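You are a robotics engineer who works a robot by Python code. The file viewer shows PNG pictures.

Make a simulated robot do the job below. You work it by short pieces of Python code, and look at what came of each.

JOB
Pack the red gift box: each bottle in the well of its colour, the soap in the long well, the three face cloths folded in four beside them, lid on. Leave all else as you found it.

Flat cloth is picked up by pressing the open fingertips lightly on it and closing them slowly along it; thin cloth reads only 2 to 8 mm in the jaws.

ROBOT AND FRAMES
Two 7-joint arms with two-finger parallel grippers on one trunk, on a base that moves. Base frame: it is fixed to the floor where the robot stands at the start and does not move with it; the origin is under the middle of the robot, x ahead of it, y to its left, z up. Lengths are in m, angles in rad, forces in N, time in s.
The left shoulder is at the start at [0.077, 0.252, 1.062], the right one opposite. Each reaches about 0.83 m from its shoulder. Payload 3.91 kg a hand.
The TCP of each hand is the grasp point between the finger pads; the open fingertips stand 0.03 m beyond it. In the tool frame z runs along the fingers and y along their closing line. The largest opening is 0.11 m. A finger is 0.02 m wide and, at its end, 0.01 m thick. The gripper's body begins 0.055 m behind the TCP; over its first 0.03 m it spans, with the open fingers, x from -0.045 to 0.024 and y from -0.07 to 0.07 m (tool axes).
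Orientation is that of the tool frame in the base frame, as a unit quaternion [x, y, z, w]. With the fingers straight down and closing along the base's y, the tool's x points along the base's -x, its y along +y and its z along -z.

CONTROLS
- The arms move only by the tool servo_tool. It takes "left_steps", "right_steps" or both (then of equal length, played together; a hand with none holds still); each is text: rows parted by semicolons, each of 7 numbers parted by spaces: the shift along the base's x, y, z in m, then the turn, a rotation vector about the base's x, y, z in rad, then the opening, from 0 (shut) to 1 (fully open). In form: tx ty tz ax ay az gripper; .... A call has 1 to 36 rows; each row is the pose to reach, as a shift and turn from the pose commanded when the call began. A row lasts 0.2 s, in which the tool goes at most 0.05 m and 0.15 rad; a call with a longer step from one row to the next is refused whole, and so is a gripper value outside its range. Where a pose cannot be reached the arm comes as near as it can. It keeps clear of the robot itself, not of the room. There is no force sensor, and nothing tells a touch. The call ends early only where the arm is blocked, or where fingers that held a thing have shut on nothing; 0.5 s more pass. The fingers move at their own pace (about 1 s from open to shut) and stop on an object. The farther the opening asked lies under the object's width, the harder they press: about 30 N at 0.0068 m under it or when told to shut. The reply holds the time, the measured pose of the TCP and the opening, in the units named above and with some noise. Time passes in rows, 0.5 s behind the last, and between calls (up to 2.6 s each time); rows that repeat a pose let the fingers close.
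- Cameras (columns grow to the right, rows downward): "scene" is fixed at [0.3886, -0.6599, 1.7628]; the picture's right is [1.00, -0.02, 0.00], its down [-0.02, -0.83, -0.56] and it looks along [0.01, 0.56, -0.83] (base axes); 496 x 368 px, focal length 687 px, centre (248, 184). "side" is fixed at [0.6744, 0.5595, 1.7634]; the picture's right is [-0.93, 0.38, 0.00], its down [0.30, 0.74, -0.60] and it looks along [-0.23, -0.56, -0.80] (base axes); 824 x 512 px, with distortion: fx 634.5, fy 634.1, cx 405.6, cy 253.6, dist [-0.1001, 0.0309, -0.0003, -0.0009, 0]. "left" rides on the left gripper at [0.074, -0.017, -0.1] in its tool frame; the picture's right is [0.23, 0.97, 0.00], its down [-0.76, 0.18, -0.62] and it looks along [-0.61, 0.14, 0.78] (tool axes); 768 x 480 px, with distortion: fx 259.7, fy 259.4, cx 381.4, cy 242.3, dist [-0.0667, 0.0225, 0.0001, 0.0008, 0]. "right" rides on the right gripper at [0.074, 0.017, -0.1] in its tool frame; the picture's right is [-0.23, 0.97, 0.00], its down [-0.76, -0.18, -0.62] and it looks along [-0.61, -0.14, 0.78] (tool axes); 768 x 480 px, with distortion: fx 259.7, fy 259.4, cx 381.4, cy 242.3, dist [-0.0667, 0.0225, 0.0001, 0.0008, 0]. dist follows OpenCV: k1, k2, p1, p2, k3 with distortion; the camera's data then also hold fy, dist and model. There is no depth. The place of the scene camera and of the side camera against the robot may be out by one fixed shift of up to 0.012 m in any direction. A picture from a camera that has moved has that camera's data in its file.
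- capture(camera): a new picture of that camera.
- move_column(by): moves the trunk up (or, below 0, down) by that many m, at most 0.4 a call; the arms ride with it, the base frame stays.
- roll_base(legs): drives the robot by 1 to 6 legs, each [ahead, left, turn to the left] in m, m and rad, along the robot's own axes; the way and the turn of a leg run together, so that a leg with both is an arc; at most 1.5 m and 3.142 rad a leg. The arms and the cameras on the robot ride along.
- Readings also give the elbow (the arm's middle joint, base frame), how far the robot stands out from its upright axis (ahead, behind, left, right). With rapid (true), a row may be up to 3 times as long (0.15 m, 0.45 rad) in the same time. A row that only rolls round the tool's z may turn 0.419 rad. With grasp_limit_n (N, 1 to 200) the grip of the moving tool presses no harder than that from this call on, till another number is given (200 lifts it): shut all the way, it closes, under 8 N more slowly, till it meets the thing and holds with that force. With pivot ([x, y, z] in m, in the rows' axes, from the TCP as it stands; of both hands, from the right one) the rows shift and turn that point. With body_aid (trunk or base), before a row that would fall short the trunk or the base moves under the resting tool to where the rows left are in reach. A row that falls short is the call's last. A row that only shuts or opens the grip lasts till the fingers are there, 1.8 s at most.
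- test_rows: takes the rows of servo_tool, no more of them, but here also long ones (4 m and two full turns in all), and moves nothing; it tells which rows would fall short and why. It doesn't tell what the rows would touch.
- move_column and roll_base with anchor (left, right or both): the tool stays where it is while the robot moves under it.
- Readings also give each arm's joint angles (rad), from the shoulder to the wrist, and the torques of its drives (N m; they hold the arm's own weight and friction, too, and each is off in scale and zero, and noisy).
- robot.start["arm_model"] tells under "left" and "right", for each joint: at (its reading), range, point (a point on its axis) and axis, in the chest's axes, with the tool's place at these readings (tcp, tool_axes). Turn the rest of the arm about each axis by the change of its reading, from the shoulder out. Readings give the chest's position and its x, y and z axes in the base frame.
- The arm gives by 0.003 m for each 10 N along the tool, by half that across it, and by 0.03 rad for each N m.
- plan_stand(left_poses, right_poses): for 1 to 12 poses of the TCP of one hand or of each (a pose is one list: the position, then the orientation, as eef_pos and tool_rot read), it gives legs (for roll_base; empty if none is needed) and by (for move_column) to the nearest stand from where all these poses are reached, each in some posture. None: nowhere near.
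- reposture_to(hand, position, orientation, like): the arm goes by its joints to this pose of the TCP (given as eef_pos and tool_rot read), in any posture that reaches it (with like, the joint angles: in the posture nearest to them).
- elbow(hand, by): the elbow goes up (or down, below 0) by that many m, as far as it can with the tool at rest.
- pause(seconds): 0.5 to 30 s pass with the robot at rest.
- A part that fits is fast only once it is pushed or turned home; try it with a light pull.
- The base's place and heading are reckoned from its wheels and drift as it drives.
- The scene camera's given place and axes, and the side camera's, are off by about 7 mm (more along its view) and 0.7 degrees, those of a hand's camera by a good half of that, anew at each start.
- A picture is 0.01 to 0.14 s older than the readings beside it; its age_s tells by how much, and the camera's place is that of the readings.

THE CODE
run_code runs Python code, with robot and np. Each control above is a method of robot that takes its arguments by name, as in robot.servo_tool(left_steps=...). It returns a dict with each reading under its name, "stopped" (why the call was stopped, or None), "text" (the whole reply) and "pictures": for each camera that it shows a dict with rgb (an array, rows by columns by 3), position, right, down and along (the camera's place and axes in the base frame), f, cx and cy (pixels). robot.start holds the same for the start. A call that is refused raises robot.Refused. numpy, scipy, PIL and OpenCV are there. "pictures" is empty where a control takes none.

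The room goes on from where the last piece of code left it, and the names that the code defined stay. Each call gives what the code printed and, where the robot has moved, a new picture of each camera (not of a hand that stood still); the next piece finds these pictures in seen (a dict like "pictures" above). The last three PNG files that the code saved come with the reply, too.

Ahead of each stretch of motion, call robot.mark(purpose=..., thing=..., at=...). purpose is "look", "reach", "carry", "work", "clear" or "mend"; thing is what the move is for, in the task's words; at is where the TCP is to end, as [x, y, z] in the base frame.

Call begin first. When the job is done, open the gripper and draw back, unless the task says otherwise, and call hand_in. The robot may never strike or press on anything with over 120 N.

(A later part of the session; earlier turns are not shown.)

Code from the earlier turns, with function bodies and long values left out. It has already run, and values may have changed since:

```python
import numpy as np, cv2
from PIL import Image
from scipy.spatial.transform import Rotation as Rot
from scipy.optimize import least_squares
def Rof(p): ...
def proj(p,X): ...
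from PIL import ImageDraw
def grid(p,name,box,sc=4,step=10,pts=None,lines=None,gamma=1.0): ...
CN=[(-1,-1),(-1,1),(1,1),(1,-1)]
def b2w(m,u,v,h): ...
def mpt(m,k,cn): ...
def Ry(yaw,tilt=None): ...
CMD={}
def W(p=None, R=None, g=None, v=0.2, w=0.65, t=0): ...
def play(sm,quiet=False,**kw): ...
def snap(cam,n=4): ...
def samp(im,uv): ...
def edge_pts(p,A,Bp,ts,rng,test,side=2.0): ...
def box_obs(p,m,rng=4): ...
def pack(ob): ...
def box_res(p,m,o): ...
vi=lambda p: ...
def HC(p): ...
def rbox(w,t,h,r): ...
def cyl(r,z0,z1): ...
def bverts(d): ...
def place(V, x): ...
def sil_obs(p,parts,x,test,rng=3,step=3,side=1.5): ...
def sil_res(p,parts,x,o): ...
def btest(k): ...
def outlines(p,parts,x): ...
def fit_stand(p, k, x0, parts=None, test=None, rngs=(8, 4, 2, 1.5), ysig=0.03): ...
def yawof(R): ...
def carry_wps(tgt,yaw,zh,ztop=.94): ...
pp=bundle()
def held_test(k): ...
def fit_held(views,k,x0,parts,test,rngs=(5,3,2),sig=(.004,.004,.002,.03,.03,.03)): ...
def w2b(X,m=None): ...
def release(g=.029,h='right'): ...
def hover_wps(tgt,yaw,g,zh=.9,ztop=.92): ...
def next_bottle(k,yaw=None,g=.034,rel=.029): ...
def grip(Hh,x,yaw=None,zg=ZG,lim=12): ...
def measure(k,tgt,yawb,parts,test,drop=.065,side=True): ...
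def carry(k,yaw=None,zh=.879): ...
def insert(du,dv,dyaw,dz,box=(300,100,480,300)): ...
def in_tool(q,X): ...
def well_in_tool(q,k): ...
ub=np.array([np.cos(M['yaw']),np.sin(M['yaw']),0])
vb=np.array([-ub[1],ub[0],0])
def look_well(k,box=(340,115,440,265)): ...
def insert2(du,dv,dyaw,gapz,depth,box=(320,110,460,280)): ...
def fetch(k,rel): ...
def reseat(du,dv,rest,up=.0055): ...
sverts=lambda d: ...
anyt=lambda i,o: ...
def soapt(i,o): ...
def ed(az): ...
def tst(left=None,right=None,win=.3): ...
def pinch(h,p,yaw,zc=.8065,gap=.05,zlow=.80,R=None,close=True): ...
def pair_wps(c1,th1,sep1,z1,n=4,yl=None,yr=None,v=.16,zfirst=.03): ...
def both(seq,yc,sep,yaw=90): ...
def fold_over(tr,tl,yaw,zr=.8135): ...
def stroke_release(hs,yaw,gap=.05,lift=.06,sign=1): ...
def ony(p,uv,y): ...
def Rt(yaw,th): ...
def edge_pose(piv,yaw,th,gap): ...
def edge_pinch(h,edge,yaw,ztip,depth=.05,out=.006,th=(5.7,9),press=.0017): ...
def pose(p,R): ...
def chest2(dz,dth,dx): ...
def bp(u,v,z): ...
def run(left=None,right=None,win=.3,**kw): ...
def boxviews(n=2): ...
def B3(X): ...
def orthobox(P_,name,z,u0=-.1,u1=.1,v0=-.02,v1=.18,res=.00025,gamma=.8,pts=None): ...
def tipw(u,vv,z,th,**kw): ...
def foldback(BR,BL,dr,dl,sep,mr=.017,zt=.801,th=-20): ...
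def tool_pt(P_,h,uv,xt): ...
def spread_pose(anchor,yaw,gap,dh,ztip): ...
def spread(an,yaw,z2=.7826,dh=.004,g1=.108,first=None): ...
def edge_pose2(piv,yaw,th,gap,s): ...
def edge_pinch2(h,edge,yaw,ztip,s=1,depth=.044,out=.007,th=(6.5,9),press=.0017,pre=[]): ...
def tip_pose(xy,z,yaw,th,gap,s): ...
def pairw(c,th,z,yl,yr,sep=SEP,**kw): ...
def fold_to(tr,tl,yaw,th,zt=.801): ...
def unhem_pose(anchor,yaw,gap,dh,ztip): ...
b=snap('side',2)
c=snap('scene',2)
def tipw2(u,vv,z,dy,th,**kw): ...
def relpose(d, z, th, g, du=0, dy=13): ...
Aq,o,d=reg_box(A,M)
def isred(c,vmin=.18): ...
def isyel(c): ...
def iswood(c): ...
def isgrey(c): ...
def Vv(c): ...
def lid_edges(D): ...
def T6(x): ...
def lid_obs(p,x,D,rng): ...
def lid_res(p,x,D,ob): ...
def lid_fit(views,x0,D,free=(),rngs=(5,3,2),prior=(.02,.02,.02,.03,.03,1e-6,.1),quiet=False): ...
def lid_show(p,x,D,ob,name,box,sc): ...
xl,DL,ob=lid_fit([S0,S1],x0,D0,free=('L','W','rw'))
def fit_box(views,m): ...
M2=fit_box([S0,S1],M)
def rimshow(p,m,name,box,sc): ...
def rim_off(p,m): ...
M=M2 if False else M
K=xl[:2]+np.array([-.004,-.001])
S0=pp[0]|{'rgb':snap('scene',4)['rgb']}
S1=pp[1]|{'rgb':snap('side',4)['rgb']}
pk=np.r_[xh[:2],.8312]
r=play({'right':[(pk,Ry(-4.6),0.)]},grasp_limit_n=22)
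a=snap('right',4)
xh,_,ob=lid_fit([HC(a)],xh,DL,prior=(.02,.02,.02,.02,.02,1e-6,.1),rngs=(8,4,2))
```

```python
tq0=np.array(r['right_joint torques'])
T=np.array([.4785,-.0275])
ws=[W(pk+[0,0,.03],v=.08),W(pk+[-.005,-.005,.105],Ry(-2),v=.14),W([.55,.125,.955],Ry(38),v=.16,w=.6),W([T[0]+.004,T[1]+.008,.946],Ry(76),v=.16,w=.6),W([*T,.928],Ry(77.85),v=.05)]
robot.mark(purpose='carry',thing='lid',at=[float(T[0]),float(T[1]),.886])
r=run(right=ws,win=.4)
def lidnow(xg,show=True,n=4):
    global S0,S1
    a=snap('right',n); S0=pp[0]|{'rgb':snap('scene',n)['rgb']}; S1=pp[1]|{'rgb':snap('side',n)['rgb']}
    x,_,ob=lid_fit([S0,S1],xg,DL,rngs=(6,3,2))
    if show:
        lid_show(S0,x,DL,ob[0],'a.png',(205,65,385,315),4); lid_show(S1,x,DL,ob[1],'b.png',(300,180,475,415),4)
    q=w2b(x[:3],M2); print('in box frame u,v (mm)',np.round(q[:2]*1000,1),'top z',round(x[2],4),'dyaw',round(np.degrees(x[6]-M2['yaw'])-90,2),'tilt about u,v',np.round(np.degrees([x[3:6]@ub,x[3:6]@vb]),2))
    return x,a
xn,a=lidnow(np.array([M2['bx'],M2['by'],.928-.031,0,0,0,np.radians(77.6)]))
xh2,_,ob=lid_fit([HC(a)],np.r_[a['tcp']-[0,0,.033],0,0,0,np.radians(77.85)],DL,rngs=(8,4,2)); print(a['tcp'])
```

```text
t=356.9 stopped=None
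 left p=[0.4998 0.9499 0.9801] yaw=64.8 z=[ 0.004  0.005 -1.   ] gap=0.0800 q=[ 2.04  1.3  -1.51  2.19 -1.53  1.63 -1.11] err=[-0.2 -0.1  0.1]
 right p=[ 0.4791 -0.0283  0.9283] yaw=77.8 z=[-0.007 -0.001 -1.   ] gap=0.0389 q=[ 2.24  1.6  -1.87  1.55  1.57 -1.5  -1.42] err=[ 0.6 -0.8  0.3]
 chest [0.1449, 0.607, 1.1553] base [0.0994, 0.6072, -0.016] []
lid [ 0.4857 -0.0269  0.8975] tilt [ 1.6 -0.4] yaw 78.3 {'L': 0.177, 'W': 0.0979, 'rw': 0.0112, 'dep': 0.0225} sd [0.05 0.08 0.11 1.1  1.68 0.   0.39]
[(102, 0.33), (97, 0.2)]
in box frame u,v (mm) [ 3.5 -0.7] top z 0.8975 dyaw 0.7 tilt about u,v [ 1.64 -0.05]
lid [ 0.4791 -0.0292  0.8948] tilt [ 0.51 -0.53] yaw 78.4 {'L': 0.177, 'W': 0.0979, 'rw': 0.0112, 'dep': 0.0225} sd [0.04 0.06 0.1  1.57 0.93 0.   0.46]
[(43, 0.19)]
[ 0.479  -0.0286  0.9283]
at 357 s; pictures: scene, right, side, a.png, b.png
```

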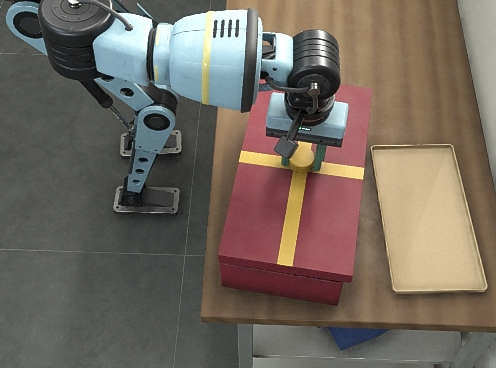

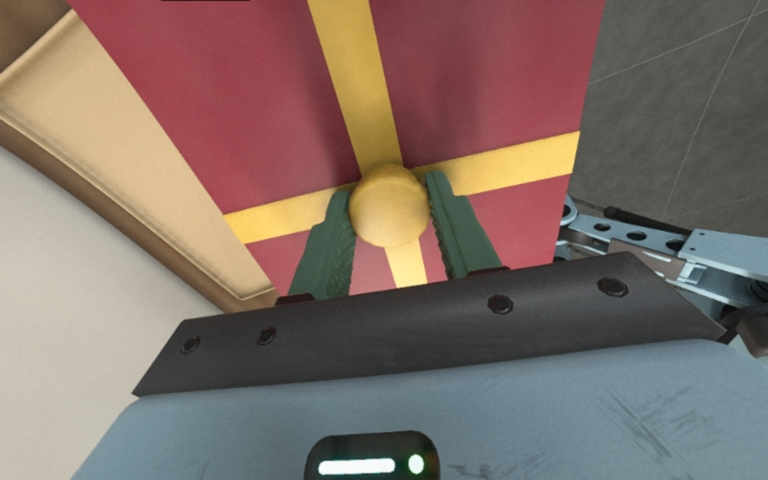

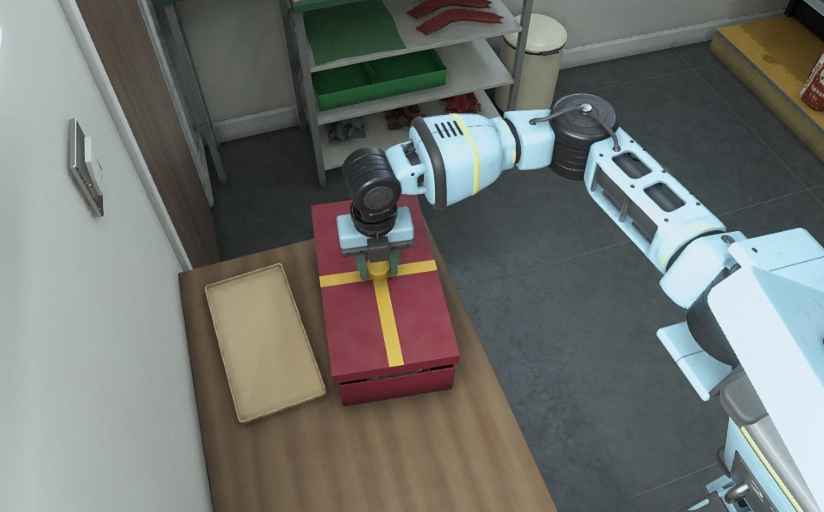

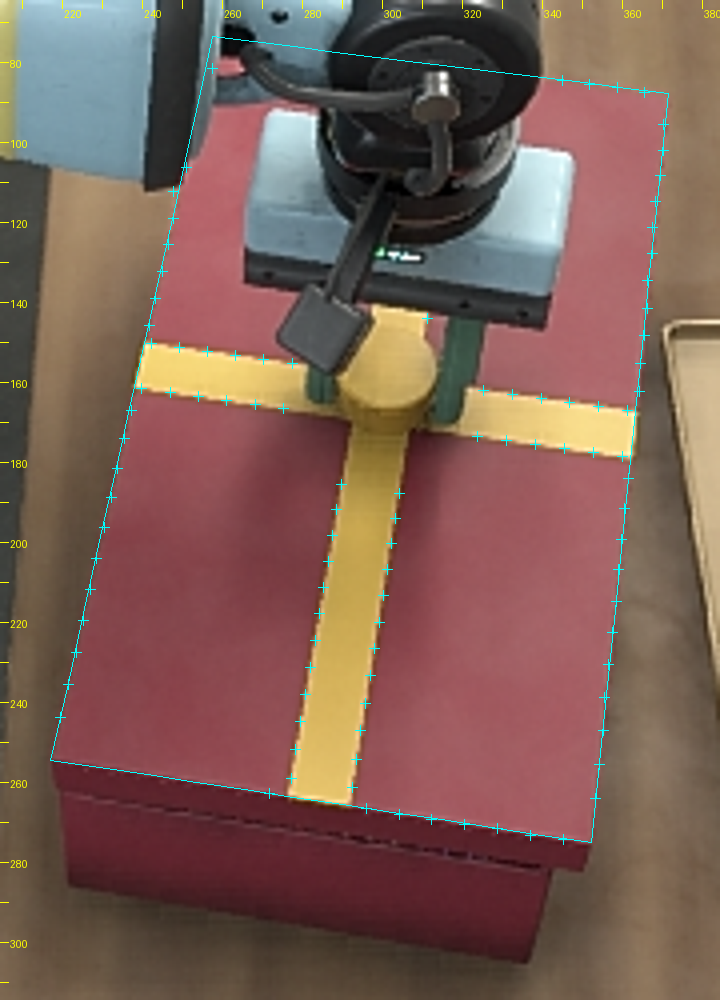

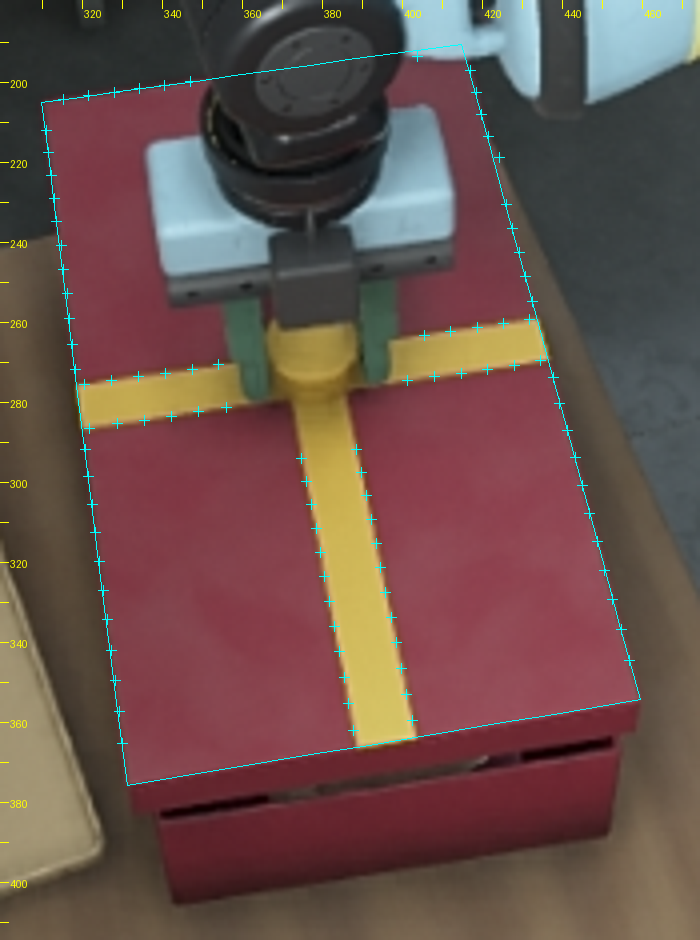

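```python
def lid_corr(x,ztop,k=1.):
    p,R,g=CMD['right']; c,Rl=T6(x)
    Rd=Rot.from_euler('z',M2['yaw']+np.pi/2); dR=Rot.from_rotvec((Rd*Rl.inv()).as_rotvec()*k)
    off=p-(p+R.apply([0,0,.033]))  # from lid top centre to TCP
    dc=np.r_[(np.array([M2['bx'],M2['by']])-c[:2])*k,ztop-c[2]]
    return p+dc+(dR.apply(off)-off),dR*R
p1,R1=lid_corr(xn,.8800); print(p1,yawof(R1))
robot.mark(purpose='carry',thing='lid',at=[float(p1[0]),float(p1[1]),.886])
r=run(right=[W(p1+[0,0,.008],R1,v=.03,t=.5),W(p1,v=.03)],win=.2)
xn,a=lidnow(np.array([M2['bx'],M2['by'],.880,0,0,0,np.radians(77.6)]))
print(np.round(r['right_joint torques'],2))
```

```text
[ 0.4755 -0.0251  0.9105] 77.15379278735722
t=358.1 stopped=None
 left p=[0.4998 0.9498 0.9801] yaw=64.8 z=[ 0.004  0.005 -1.   ] gap=0.0800 q=[ 2.04  1.3  -1.51  2.19 -1.53  1.63 -1.11] err=[-0.2 -0.2  0.1]
 right p=[ 0.4754 -0.0255  0.9108] yaw=77.1 z=[-0.008 -0.029 -1.   ] gap=0.0389 q=[ 2.21  1.61 -1.89  1.58  1.53 -1.45 -1.38] err=[-0.1 -0.4  0.3]
 chest [0.1449, 0.607, 1.1553] base [0.0994, 0.6072, -0.016] []
lid [ 0.4821 -0.0255  0.8796] tilt [-0.23 -0.4 ] yaw 77.53 {'L': 0.177, 'W': 0.0979, 'rw': 0.0112, 'dep': 0.0225} sd [0.04 0.07 0.1  1.05 1.56 0.   0.37]
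[(104, 0.23), (95, 0.16)]
in box frame u,v (mm) [-0.3 -0.1] top z 0.8796 dyaw -0.07 tilt about u,v [-0.13 -0.44]
[ 6.47 -3.37 12.1   0.31  0.19  0.36 -0.06]
at 358 s; pictures: scene, right, side, a.png, b.png
```

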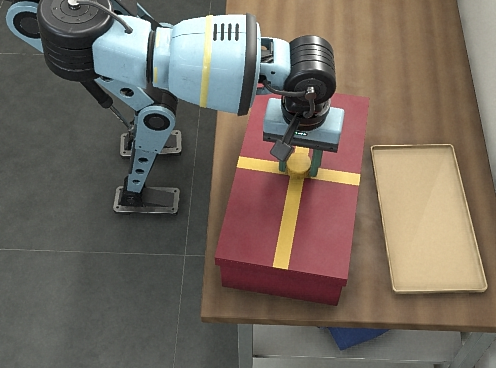

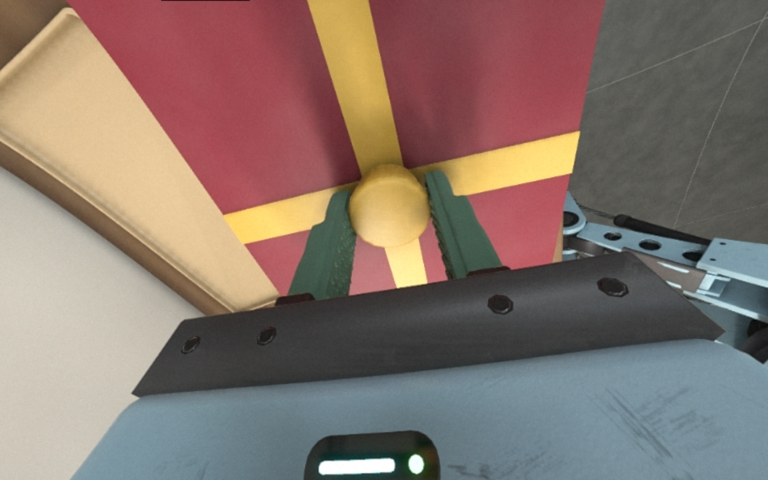

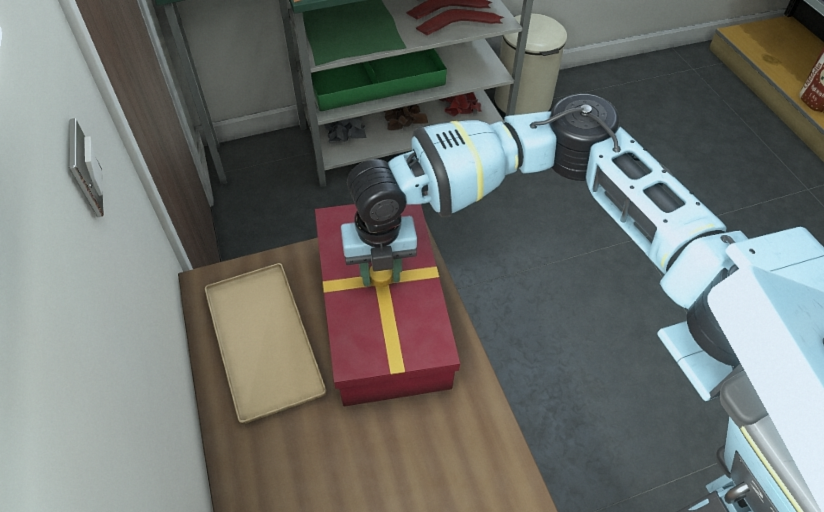

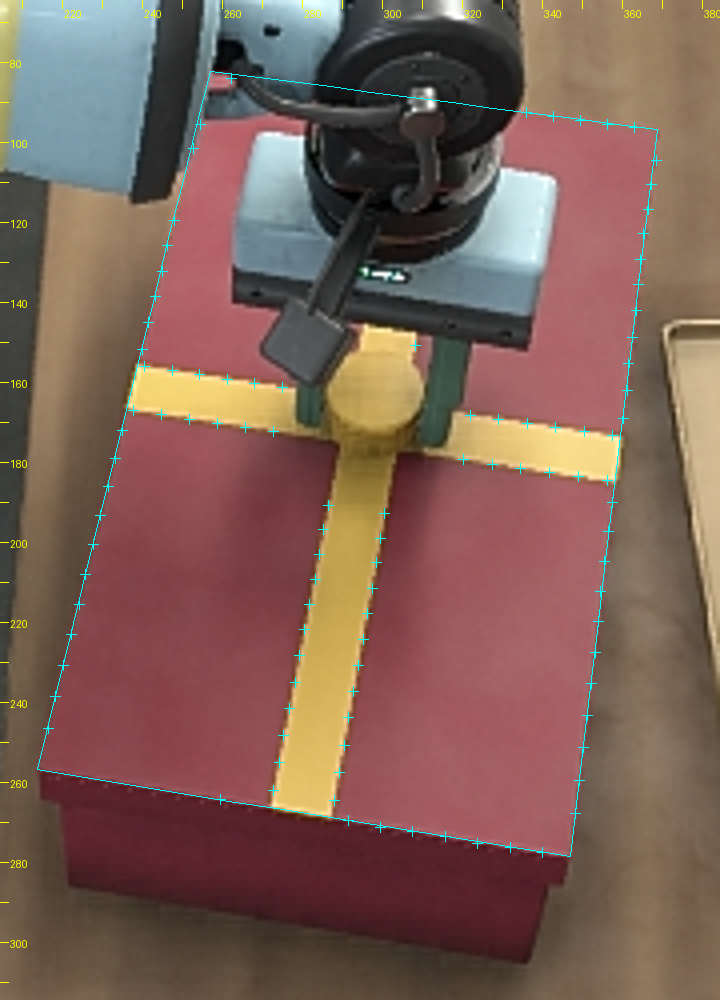

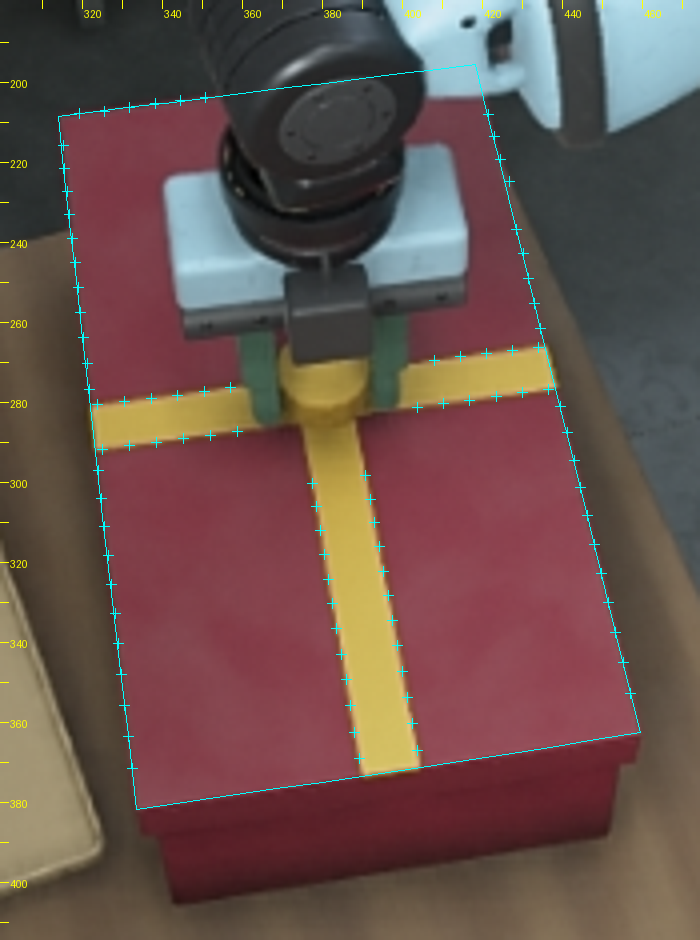

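```python
tq1=np.array(r['right_joint torques'])
p2,R2=lid_corr(xn,.8690,k=.6)
robot.mark(purpose='carry',thing='lid',at=[float(p2[0]),float(p2[1]),.886])
r=run(right=[W(p2,R2,v=.025)],win=.2)
print(np.round(np.array(r['right_joint torques'])-tq1,2))
xn,a=lidnow(np.array([M2['bx'],M2['by'],.869,0,0,0,np.radians(77.6)]))
```

```text
t=359.2 stopped=None
 left p=[0.4998 0.9499 0.98  ] yaw=64.8 z=[ 0.004  0.005 -1.   ] gap=0.0800 q=[ 2.04  1.3  -1.51  2.19 -1.53  1.63 -1.11] err=[-0.2 -0.1  0. ]
 right p=[ 0.4762 -0.0259  0.9   ] yaw=77.1 z=[-0.015 -0.03  -0.999] gap=0.0389 q=[ 2.19  1.6  -1.9   1.57  1.54 -1.42 -1.38] err=[ 0.4 -0.7  0.1]
 chest [0.1449, 0.6071, 1.1553] base [0.0994, 0.6072, -0.016] []
[ 0.37 -0.12 -0.38 -0.36 -0.07 -0.01 -0.01]
lid [ 0.4829 -0.0256  0.869 ] tilt [-0.09 -0.06] yaw 77.49 {'L': 0.177, 'W': 0.0979, 'rw': 0.0112, 'dep': 0.0225} sd [0.05 0.08 0.11 1.1  1.72 0.   0.4 ]
[(105, 0.25), (94, 0.18)]
in box frame u,v (mm) [ 0.5 -0. ] top z 0.869 dyaw -0.11 tilt about u,v [-0.08 -0.08]
at 359 s; pictures: scene, right, side, a.png, b.png
```

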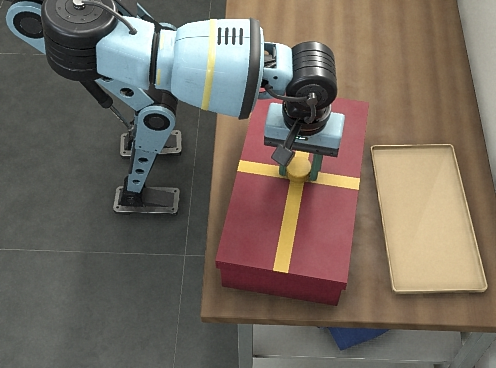

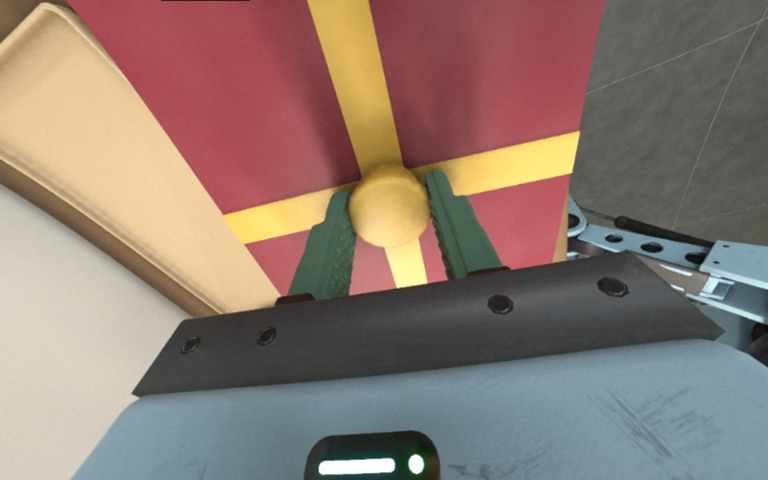

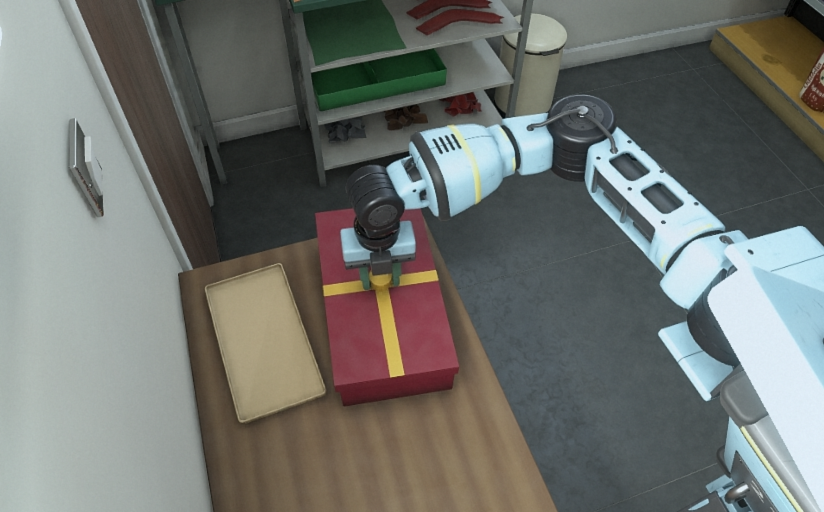

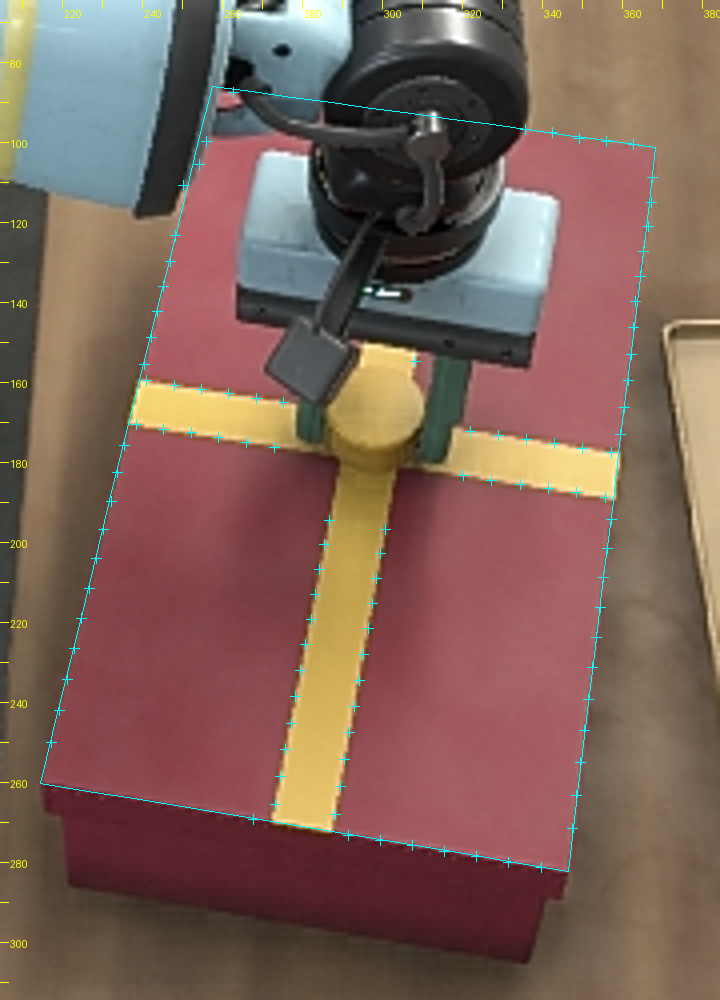

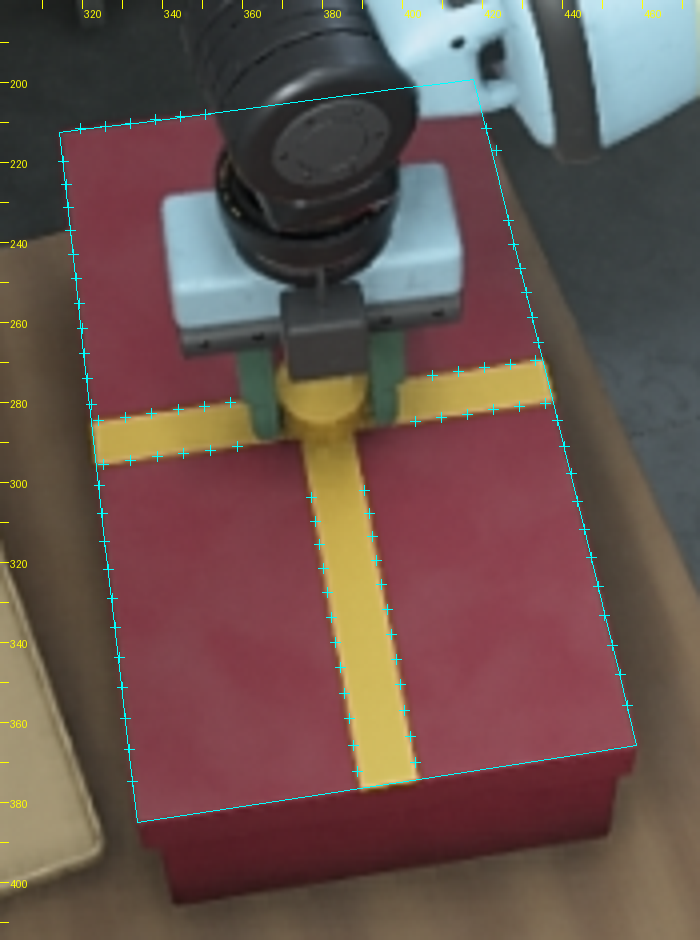

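```python
p3=CMD['right'][0]+np.array([-.0003,.0002,-.0160])
robot.mark(purpose='work',thing='lid',at=[float(v) for v in p3])
r=run(right=[W(p3,v=.02)],win=.2)
print(np.round(np.array(r['right_joint torques'])-tq1,2))
xn,a=lidnow(np.array([M2['bx'],M2['by'],.856,0,0,0,np.radians(77.6)]))
xh3,_,ob=lid_fit([HC(a)],np.r_[a['tcp']-[0,0,.033],0,0,0,np.radians(77.85)],DL,rngs=(8,4,2)); print(a['tcp'])
```

```text
t=360.6 stopped=None
 left p=[0.4992 0.9504 0.98  ] yaw=64.8 z=[ 0.004  0.005 -1.   ] gap=0.0800 q=[ 2.04  1.3  -1.51  2.19 -1.53  1.63 -1.11] err=[-0.8  0.4  0. ]
 right p=[ 0.4761 -0.0249  0.8889] yaw=77.2 z=[-0.013 -0.028 -1.   ] gap=0.0390 q=[ 2.16  1.59 -1.91  1.56  1.54 -1.38 -1.38] err=[0.6 0.1 5. ]
 chest [0.144, 0.6076, 1.1553] base [0.0994, 0.6072, -0.016] []
[-2.01  0.16 -4.68  0.02  0.24  0.28 -0.02]
lid [ 0.483  -0.0246  0.858 ] tilt [0.04 0.11] yaw 77.52 {'L': 0.177, 'W': 0.0979, 'rw': 0.0112, 'dep': 0.0225} sd [0.04 0.07 0.11 1.11 1.6  0.   0.38]
[(102, 0.25), (95, 0.11)]
in box frame u,v (mm) [0.4 1. ] top z 0.858 dyaw -0.08 tilt about u,v [0.02 0.12]
lid [ 0.4762 -0.0268  0.8555] tilt [-1.16 -0.05] yaw 77.78 {'L': 0.177, 'W': 0.0979, 'rw': 0.0112, 'dep': 0.0225} sd [0.04 0.05 0.07 1.05 0.97 0.   0.46]
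[(48, 0.16)]
[ 0.4764 -0.0253  0.8888]
at 361 s; pictures: scene, right, side, a.png, b.png
```

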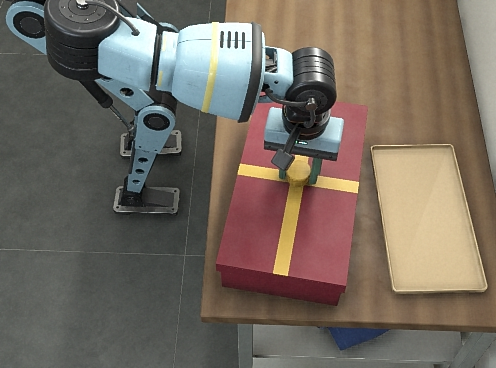

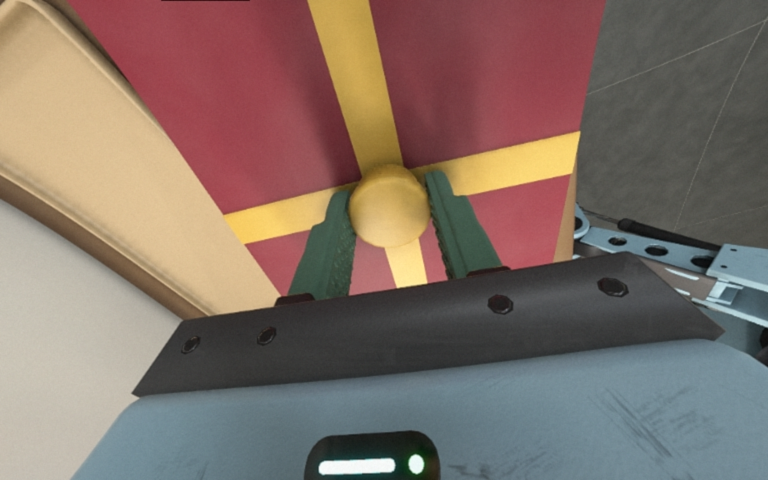

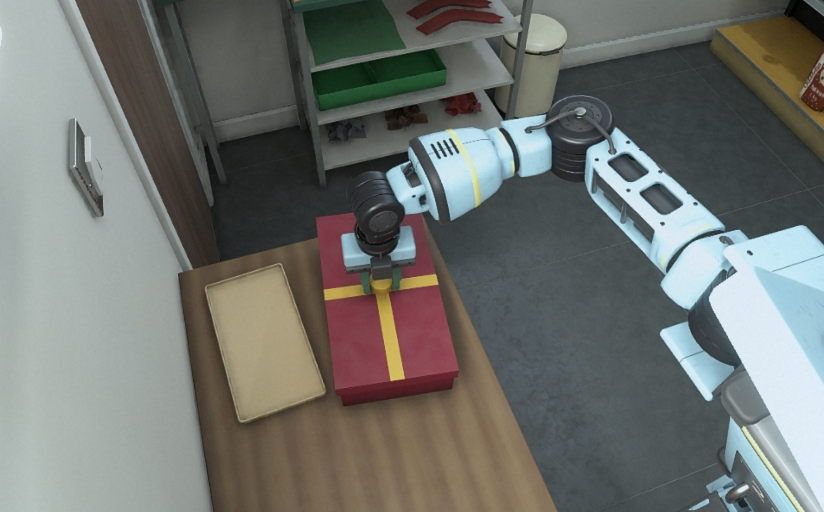

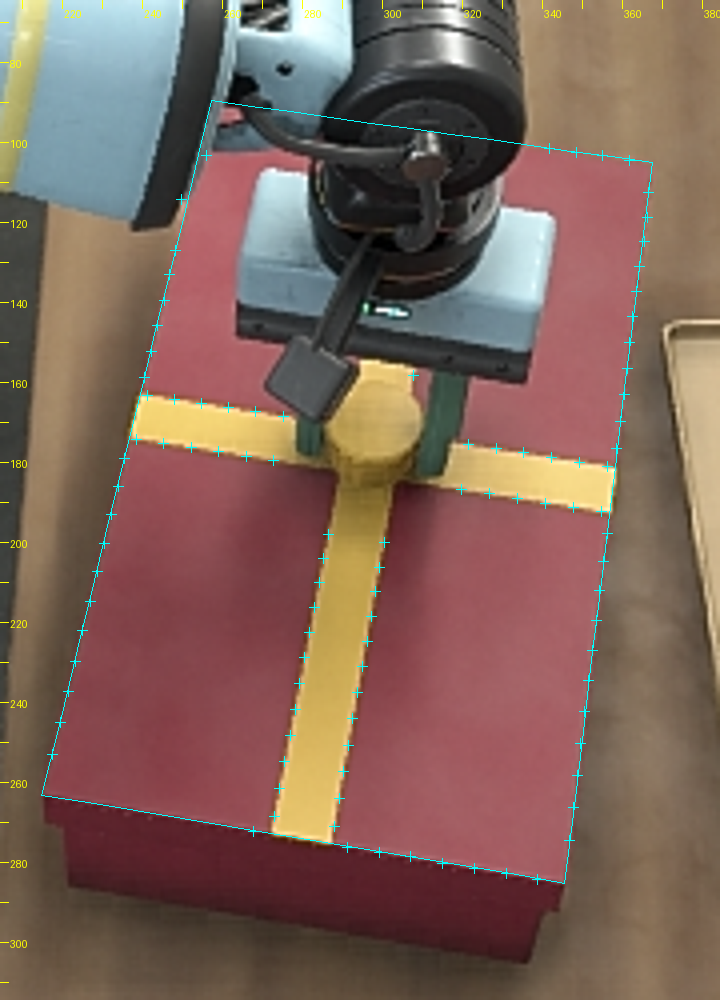

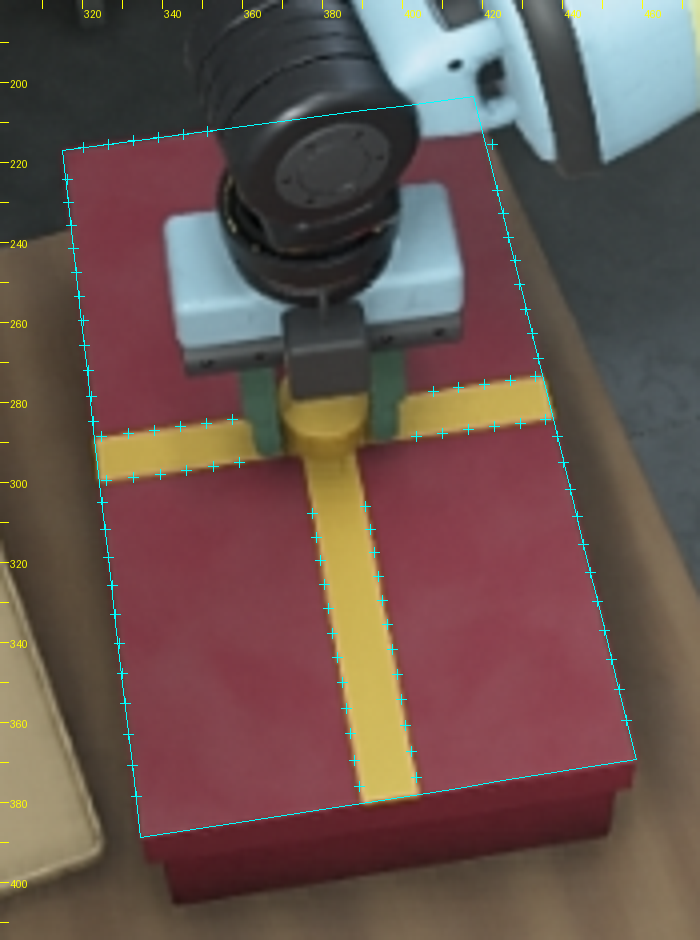

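```python
Sa=pp[0]|{'rgb':c['rgb']}; Sb=pp[1]|{'rgb':b['rgb']}
import matplotlib; matplotlib.use('Agg'); import matplotlib.pyplot as plt
fig,ax=plt.subplots(2,2,figsize=(12,8))
for j,(v0,us) in enumerate([(-.170,np.linspace(-.085,.085,60)),(.170,np.linspace(-.085,.085,60))]):
    dv=np.linspace(-.012,.012,97)
    for P_,nm in((Sa,'scene'),(Sb,'side')):
        uu=us
        if nm=='scene' and v0>0: uu=np.r_[np.linspace(-.088,-.070,15),np.linspace(.07,.088,15)]
        if nm=='side' and v0<0: uu=np.linspace(.075,.088,15)
        X=np.array([[b2w(M2,u,v0+d,.8533-M2['zt']) for u in uu] for d in dv])
        pr=samp(P_['rgb'],proj(P_,X.reshape(-1,3)).reshape(len(dv),len(uu),2)).mean(1)
        ax[0,j].plot(dv*1000,pr[:,0],label=nm); ax[1,j].plot(dv*1000,pr[:,1],label=nm)
        print(nm,v0,'dv per dz',round(((b2w(M2,0,v0,.077)-P_['position'])@vb)/((P_['position'][2]-.8533)),2))
    ax[0,j].grid(); ax[0,j].legend(); ax[1,j].grid()
fig.savefig('a.png',dpi=80)
```

```text
Traceback (most recent call last):
  File "code160", line 2, in <module>
    import matplotlib; matplotlib.use('Agg'); import matplotlib.pyplot as plt
    ^^^^^^^^^^^^^^^^^
ModuleNotFoundError: No module named 'matplotlib'
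at 361 s; pictures: none, as the robot has not moved
```

```python
im=Image.new('RGB',(1000,500),'white'); d_=ImageDraw.Draw(im)
for j,(v0,us) in enumerate([(-.170,np.linspace(-.085,.085,60)),(.170,np.linspace(-.085,.085,60))]):
    dv=np.linspace(-.012,.012,97)
    for k in range(-12,13,2):
        x=j*500+250+k*20; d_.line([(x,0),(x,500)],fill=(220,220,220)); d_.text((x-4,485),str(k),fill='black')
    for P_,nm,col in((Sa,'scene','red'),(Sb,'side','blue')):
        uu=us
        if nm=='scene' and v0>0: uu=np.r_[np.linspace(-.086,-.070,15),np.linspace(.074,.086,15)]
        if nm=='side' and v0<0: uu=np.linspace(.075,.086,15)
        X=np.array([[b2w(M2,u,v0+d,.8533-M2['zt']) for u in uu] for d in dv])
        pr=samp(P_['rgb'],proj(P_,X.reshape(-1,3)).reshape(len(dv),len(uu),2)).mean(1)
        d_.line([(j*500+250+x*20000,490-y*3) for x,y in zip(dv,pr[:,0])],fill=col,width=2)
        d_.line([(j*500+250+x*20000,490-y*3) for x,y in zip(dv,pr[:,1])],fill=col,width=1)
        print(nm,v0,'dv per dz',round(((b2w(M2,0,v0,.077)-P_['position'])@vb)/((P_['position'][2]-.8533)),2))
im.save('a.png')
```

```text
scene -0.17 dv per dz 0.52
side -0.17 dv per dz -0.86
scene 0.17 dv per dz 0.89
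side 0.17 dv per dz -0.49
at 361 s; pictures: a.png
```

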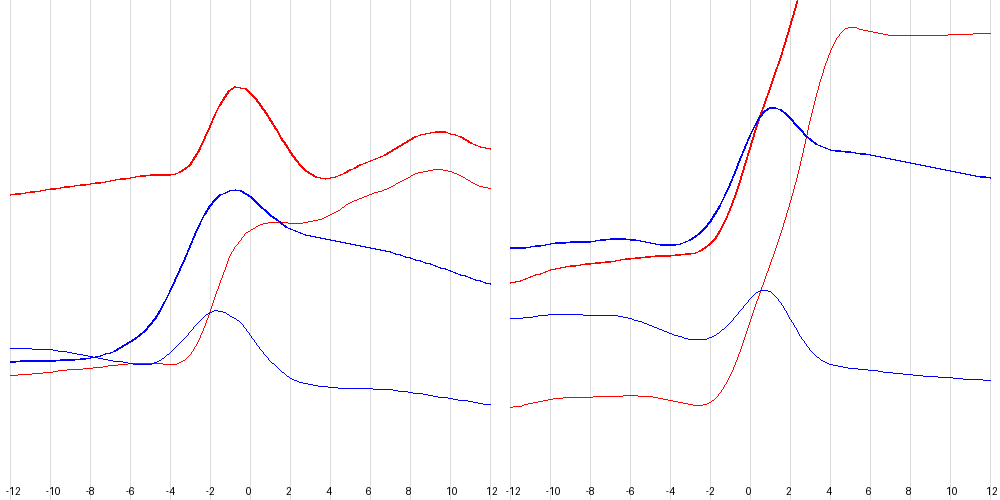

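```python
p4=CMD['right'][0]+np.array([0,0,-.009])
robot.mark(purpose='work',thing='lid',at=[float(v) for v in p4])
r=run(right=[W(p4,v=.02)],win=.2,grasp_limit_n=30)
print(np.round(np.array(r['right_joint torques'])-tq1,2))
xn,a=lidnow(xn,show=False)
xh3,_,ob=lid_fit([HC(a)],np.r_[a['tcp']-[0,0,.033],0,0,0,np.radians(77.85)],DL,rngs=(8,4,2)); print(a['tcp'])
```

```text
t=361.5 stopped=None
 left p=[0.4984 0.9509 0.9798] yaw=64.7 z=[ 0.005  0.003 -1.   ] gap=0.0800 q=[ 2.04  1.3  -1.51  2.19 -1.53  1.63 -1.11] err=[-1.6  0.9 -0.2]
 right p=[ 0.4761 -0.0248  0.8879] yaw=77.2 z=[-0.013 -0.031 -0.999] gap=0.0388 q=[ 2.15  1.58 -1.91  1.56  1.54 -1.38 -1.38] err=[ 0.6  0.2 13. ]
 chest [0.1431, 0.6086, 1.1555] base [0.0994, 0.6071, -0.016] []
[ -5.56  -0.32 -11.68   0.84   0.59   0.99   0.04]
lid [ 0.4831 -0.0245  0.8575] tilt [0.03 0.19] yaw 77.53 {'L': 0.177, 'W': 0.0979, 'rw': 0.0112, 'dep': 0.0225} sd [0.05 0.07 0.11 1.12 1.59 0.   0.38]
[(105, 0.27), (95, 0.15)]
in box frame u,v (mm) [0.5 1.1] top z 0.8575 dyaw -0.07 tilt about u,v [-0.02  0.19]
lid [ 0.4763 -0.0266  0.8551] tilt [-1.16 -0.05] yaw 77.81 {'L': 0.177, 'W': 0.0979, 'rw': 0.0112, 'dep': 0.0225} sd [0.04 0.05 0.07 1.07 0.95 0.   0.47]
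[(47, 0.13)]
[ 0.4764 -0.0251  0.888 ]
at 362 s; pictures: scene, side
```

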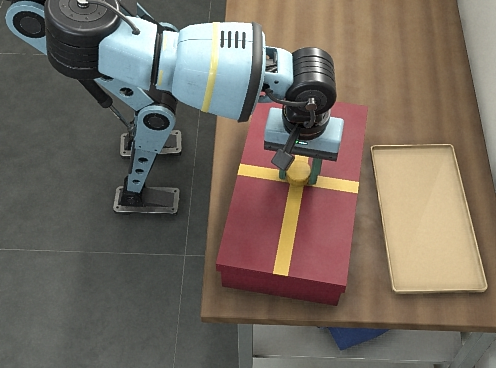

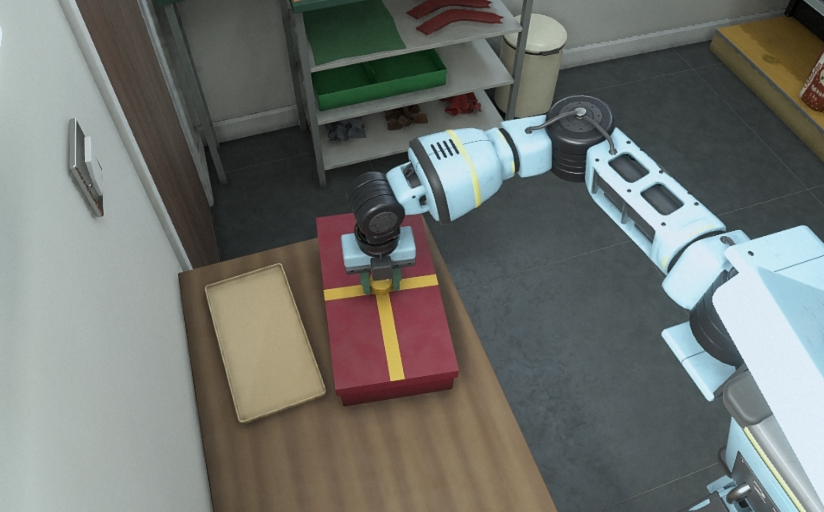

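```python
p,R,g=CMD['right']; p5=np.r_[p[:2],.8885]
robot.mark(purpose='clear',thing='lid',at=[.44,.17,1.03])
r=play({'right':[(np.r_[p[:2],.882],R,0.),(p5,R,0.),(p5,R,.07/.11)]},quiet=True,grasp_limit_n=200)
print(r['right_finger_gap'],r['right_eef_pos'])
r=run(right=[W(p5+[0,0,.05],g=.08,v=.12),W([.465,.04,1.0],Ry(60),.10,v=.18),W([.44,.17,1.03],Ry(35),.11,v=.18)])
xn,a=lidnow(xn,n=6)
```

```text
0.0697 [0.4763, -0.0251, 0.8895]
t=364.9 stopped=None
 left p=[0.5    0.9498 0.9801] yaw=64.7 z=[ 0.004  0.005 -1.   ] gap=0.0800 q=[ 2.04  1.3  -1.51  2.19 -1.53  1.63 -1.11] err=[ 0.  -0.2  0.1]
 right p=[0.4395 0.1705 1.031 ] yaw=34.7 z=[-0.001 -0.003 -1.   ] gap=0.1097 q=[ 2.24  1.59 -1.54  2.21  1.72 -1.78  0.01] err=[-0.5  0.5  1. ]
 chest [0.145, 0.6072, 1.1552] base [0.0994, 0.6072, -0.016] []
lid [ 0.4831 -0.0245  0.8583] tilt [-0.03  0.06] yaw 77.51 {'L': 0.177, 'W': 0.0979, 'rw': 0.0112, 'dep': 0.0225} sd [0.04 0.07 0.1  0.76 1.43 0.   0.32]
[(144, 0.18), (111, 0.14)]
in box frame u,v (mm) [0.5 1.1] top z 0.8583 dyaw -0.09 tilt about u,v [-0.04  0.05]
at 365 s; pictures: scene, right, side, a.png, b.png
```

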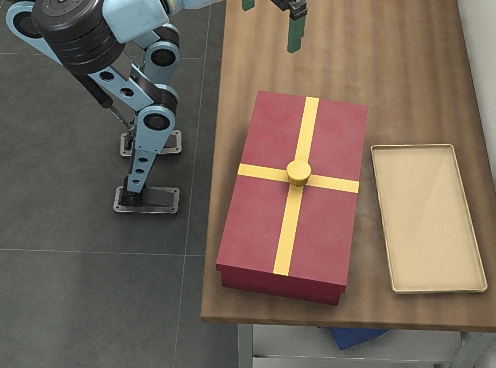

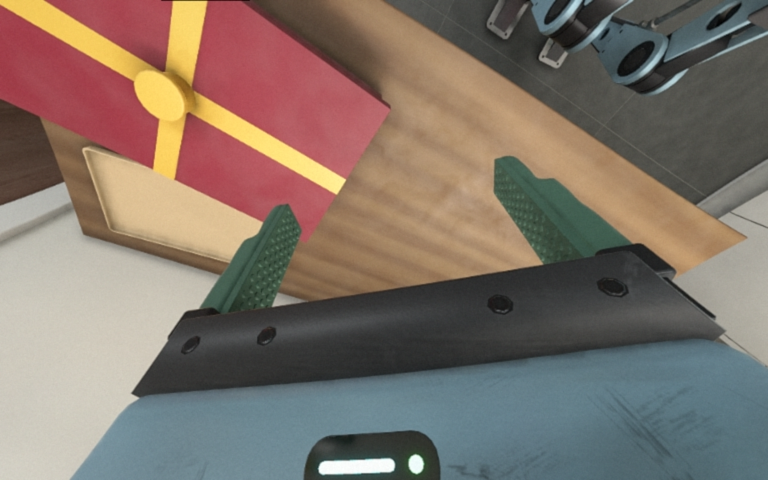

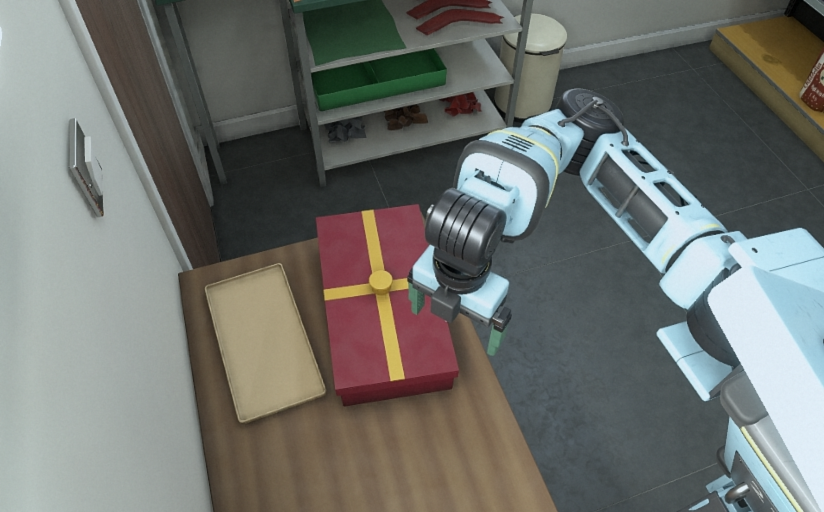

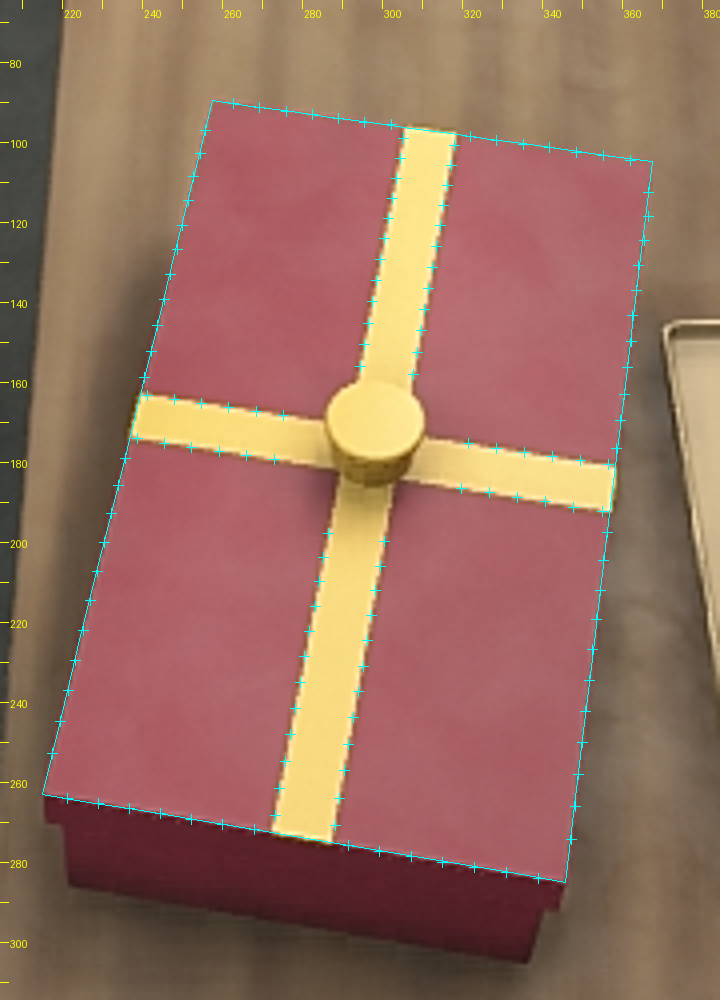

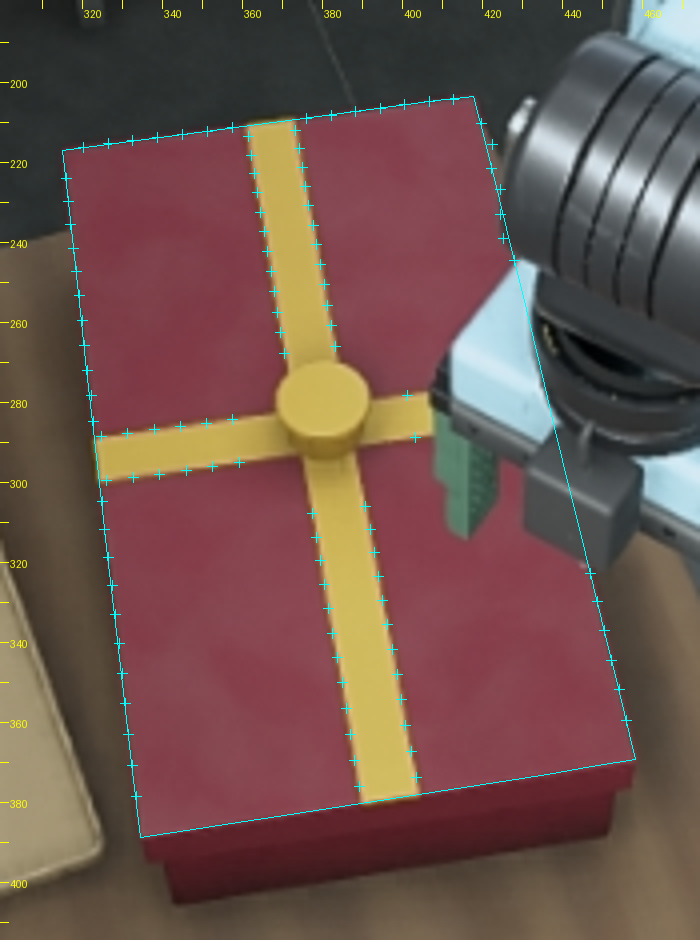

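```python
st=robot.start['pictures']
Image.fromarray(np.concatenate([st['scene']['rgb'],S0['rgb']],1)).save('a.png')
Image.fromarray(np.concatenate([st['side']['rgb'],S1['rgb']],0)).save('b.png')
```

```text
at 365 s; pictures: a.png, b.png
```

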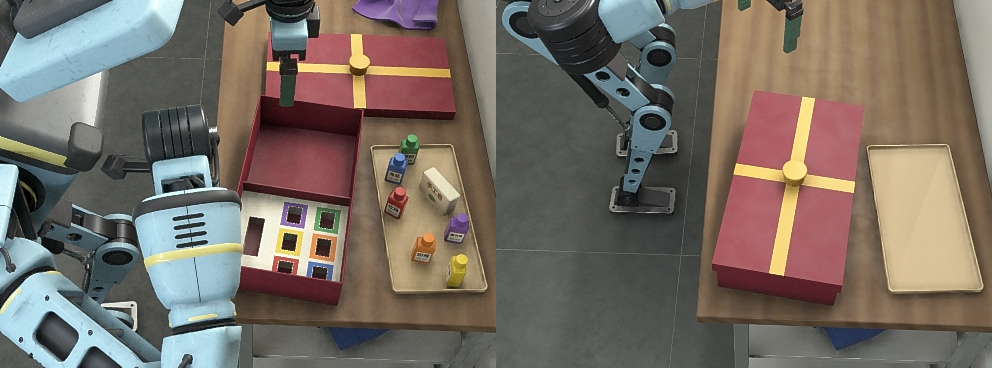

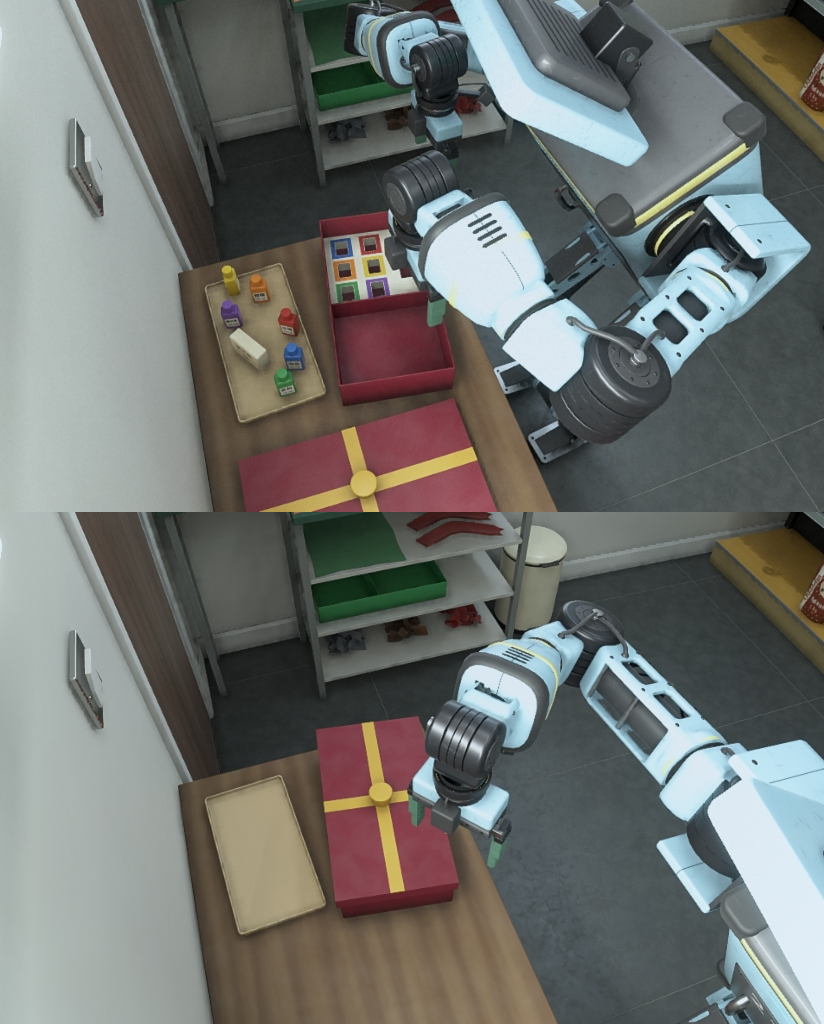

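Request:
hand_in()

```text
Handed in.
```

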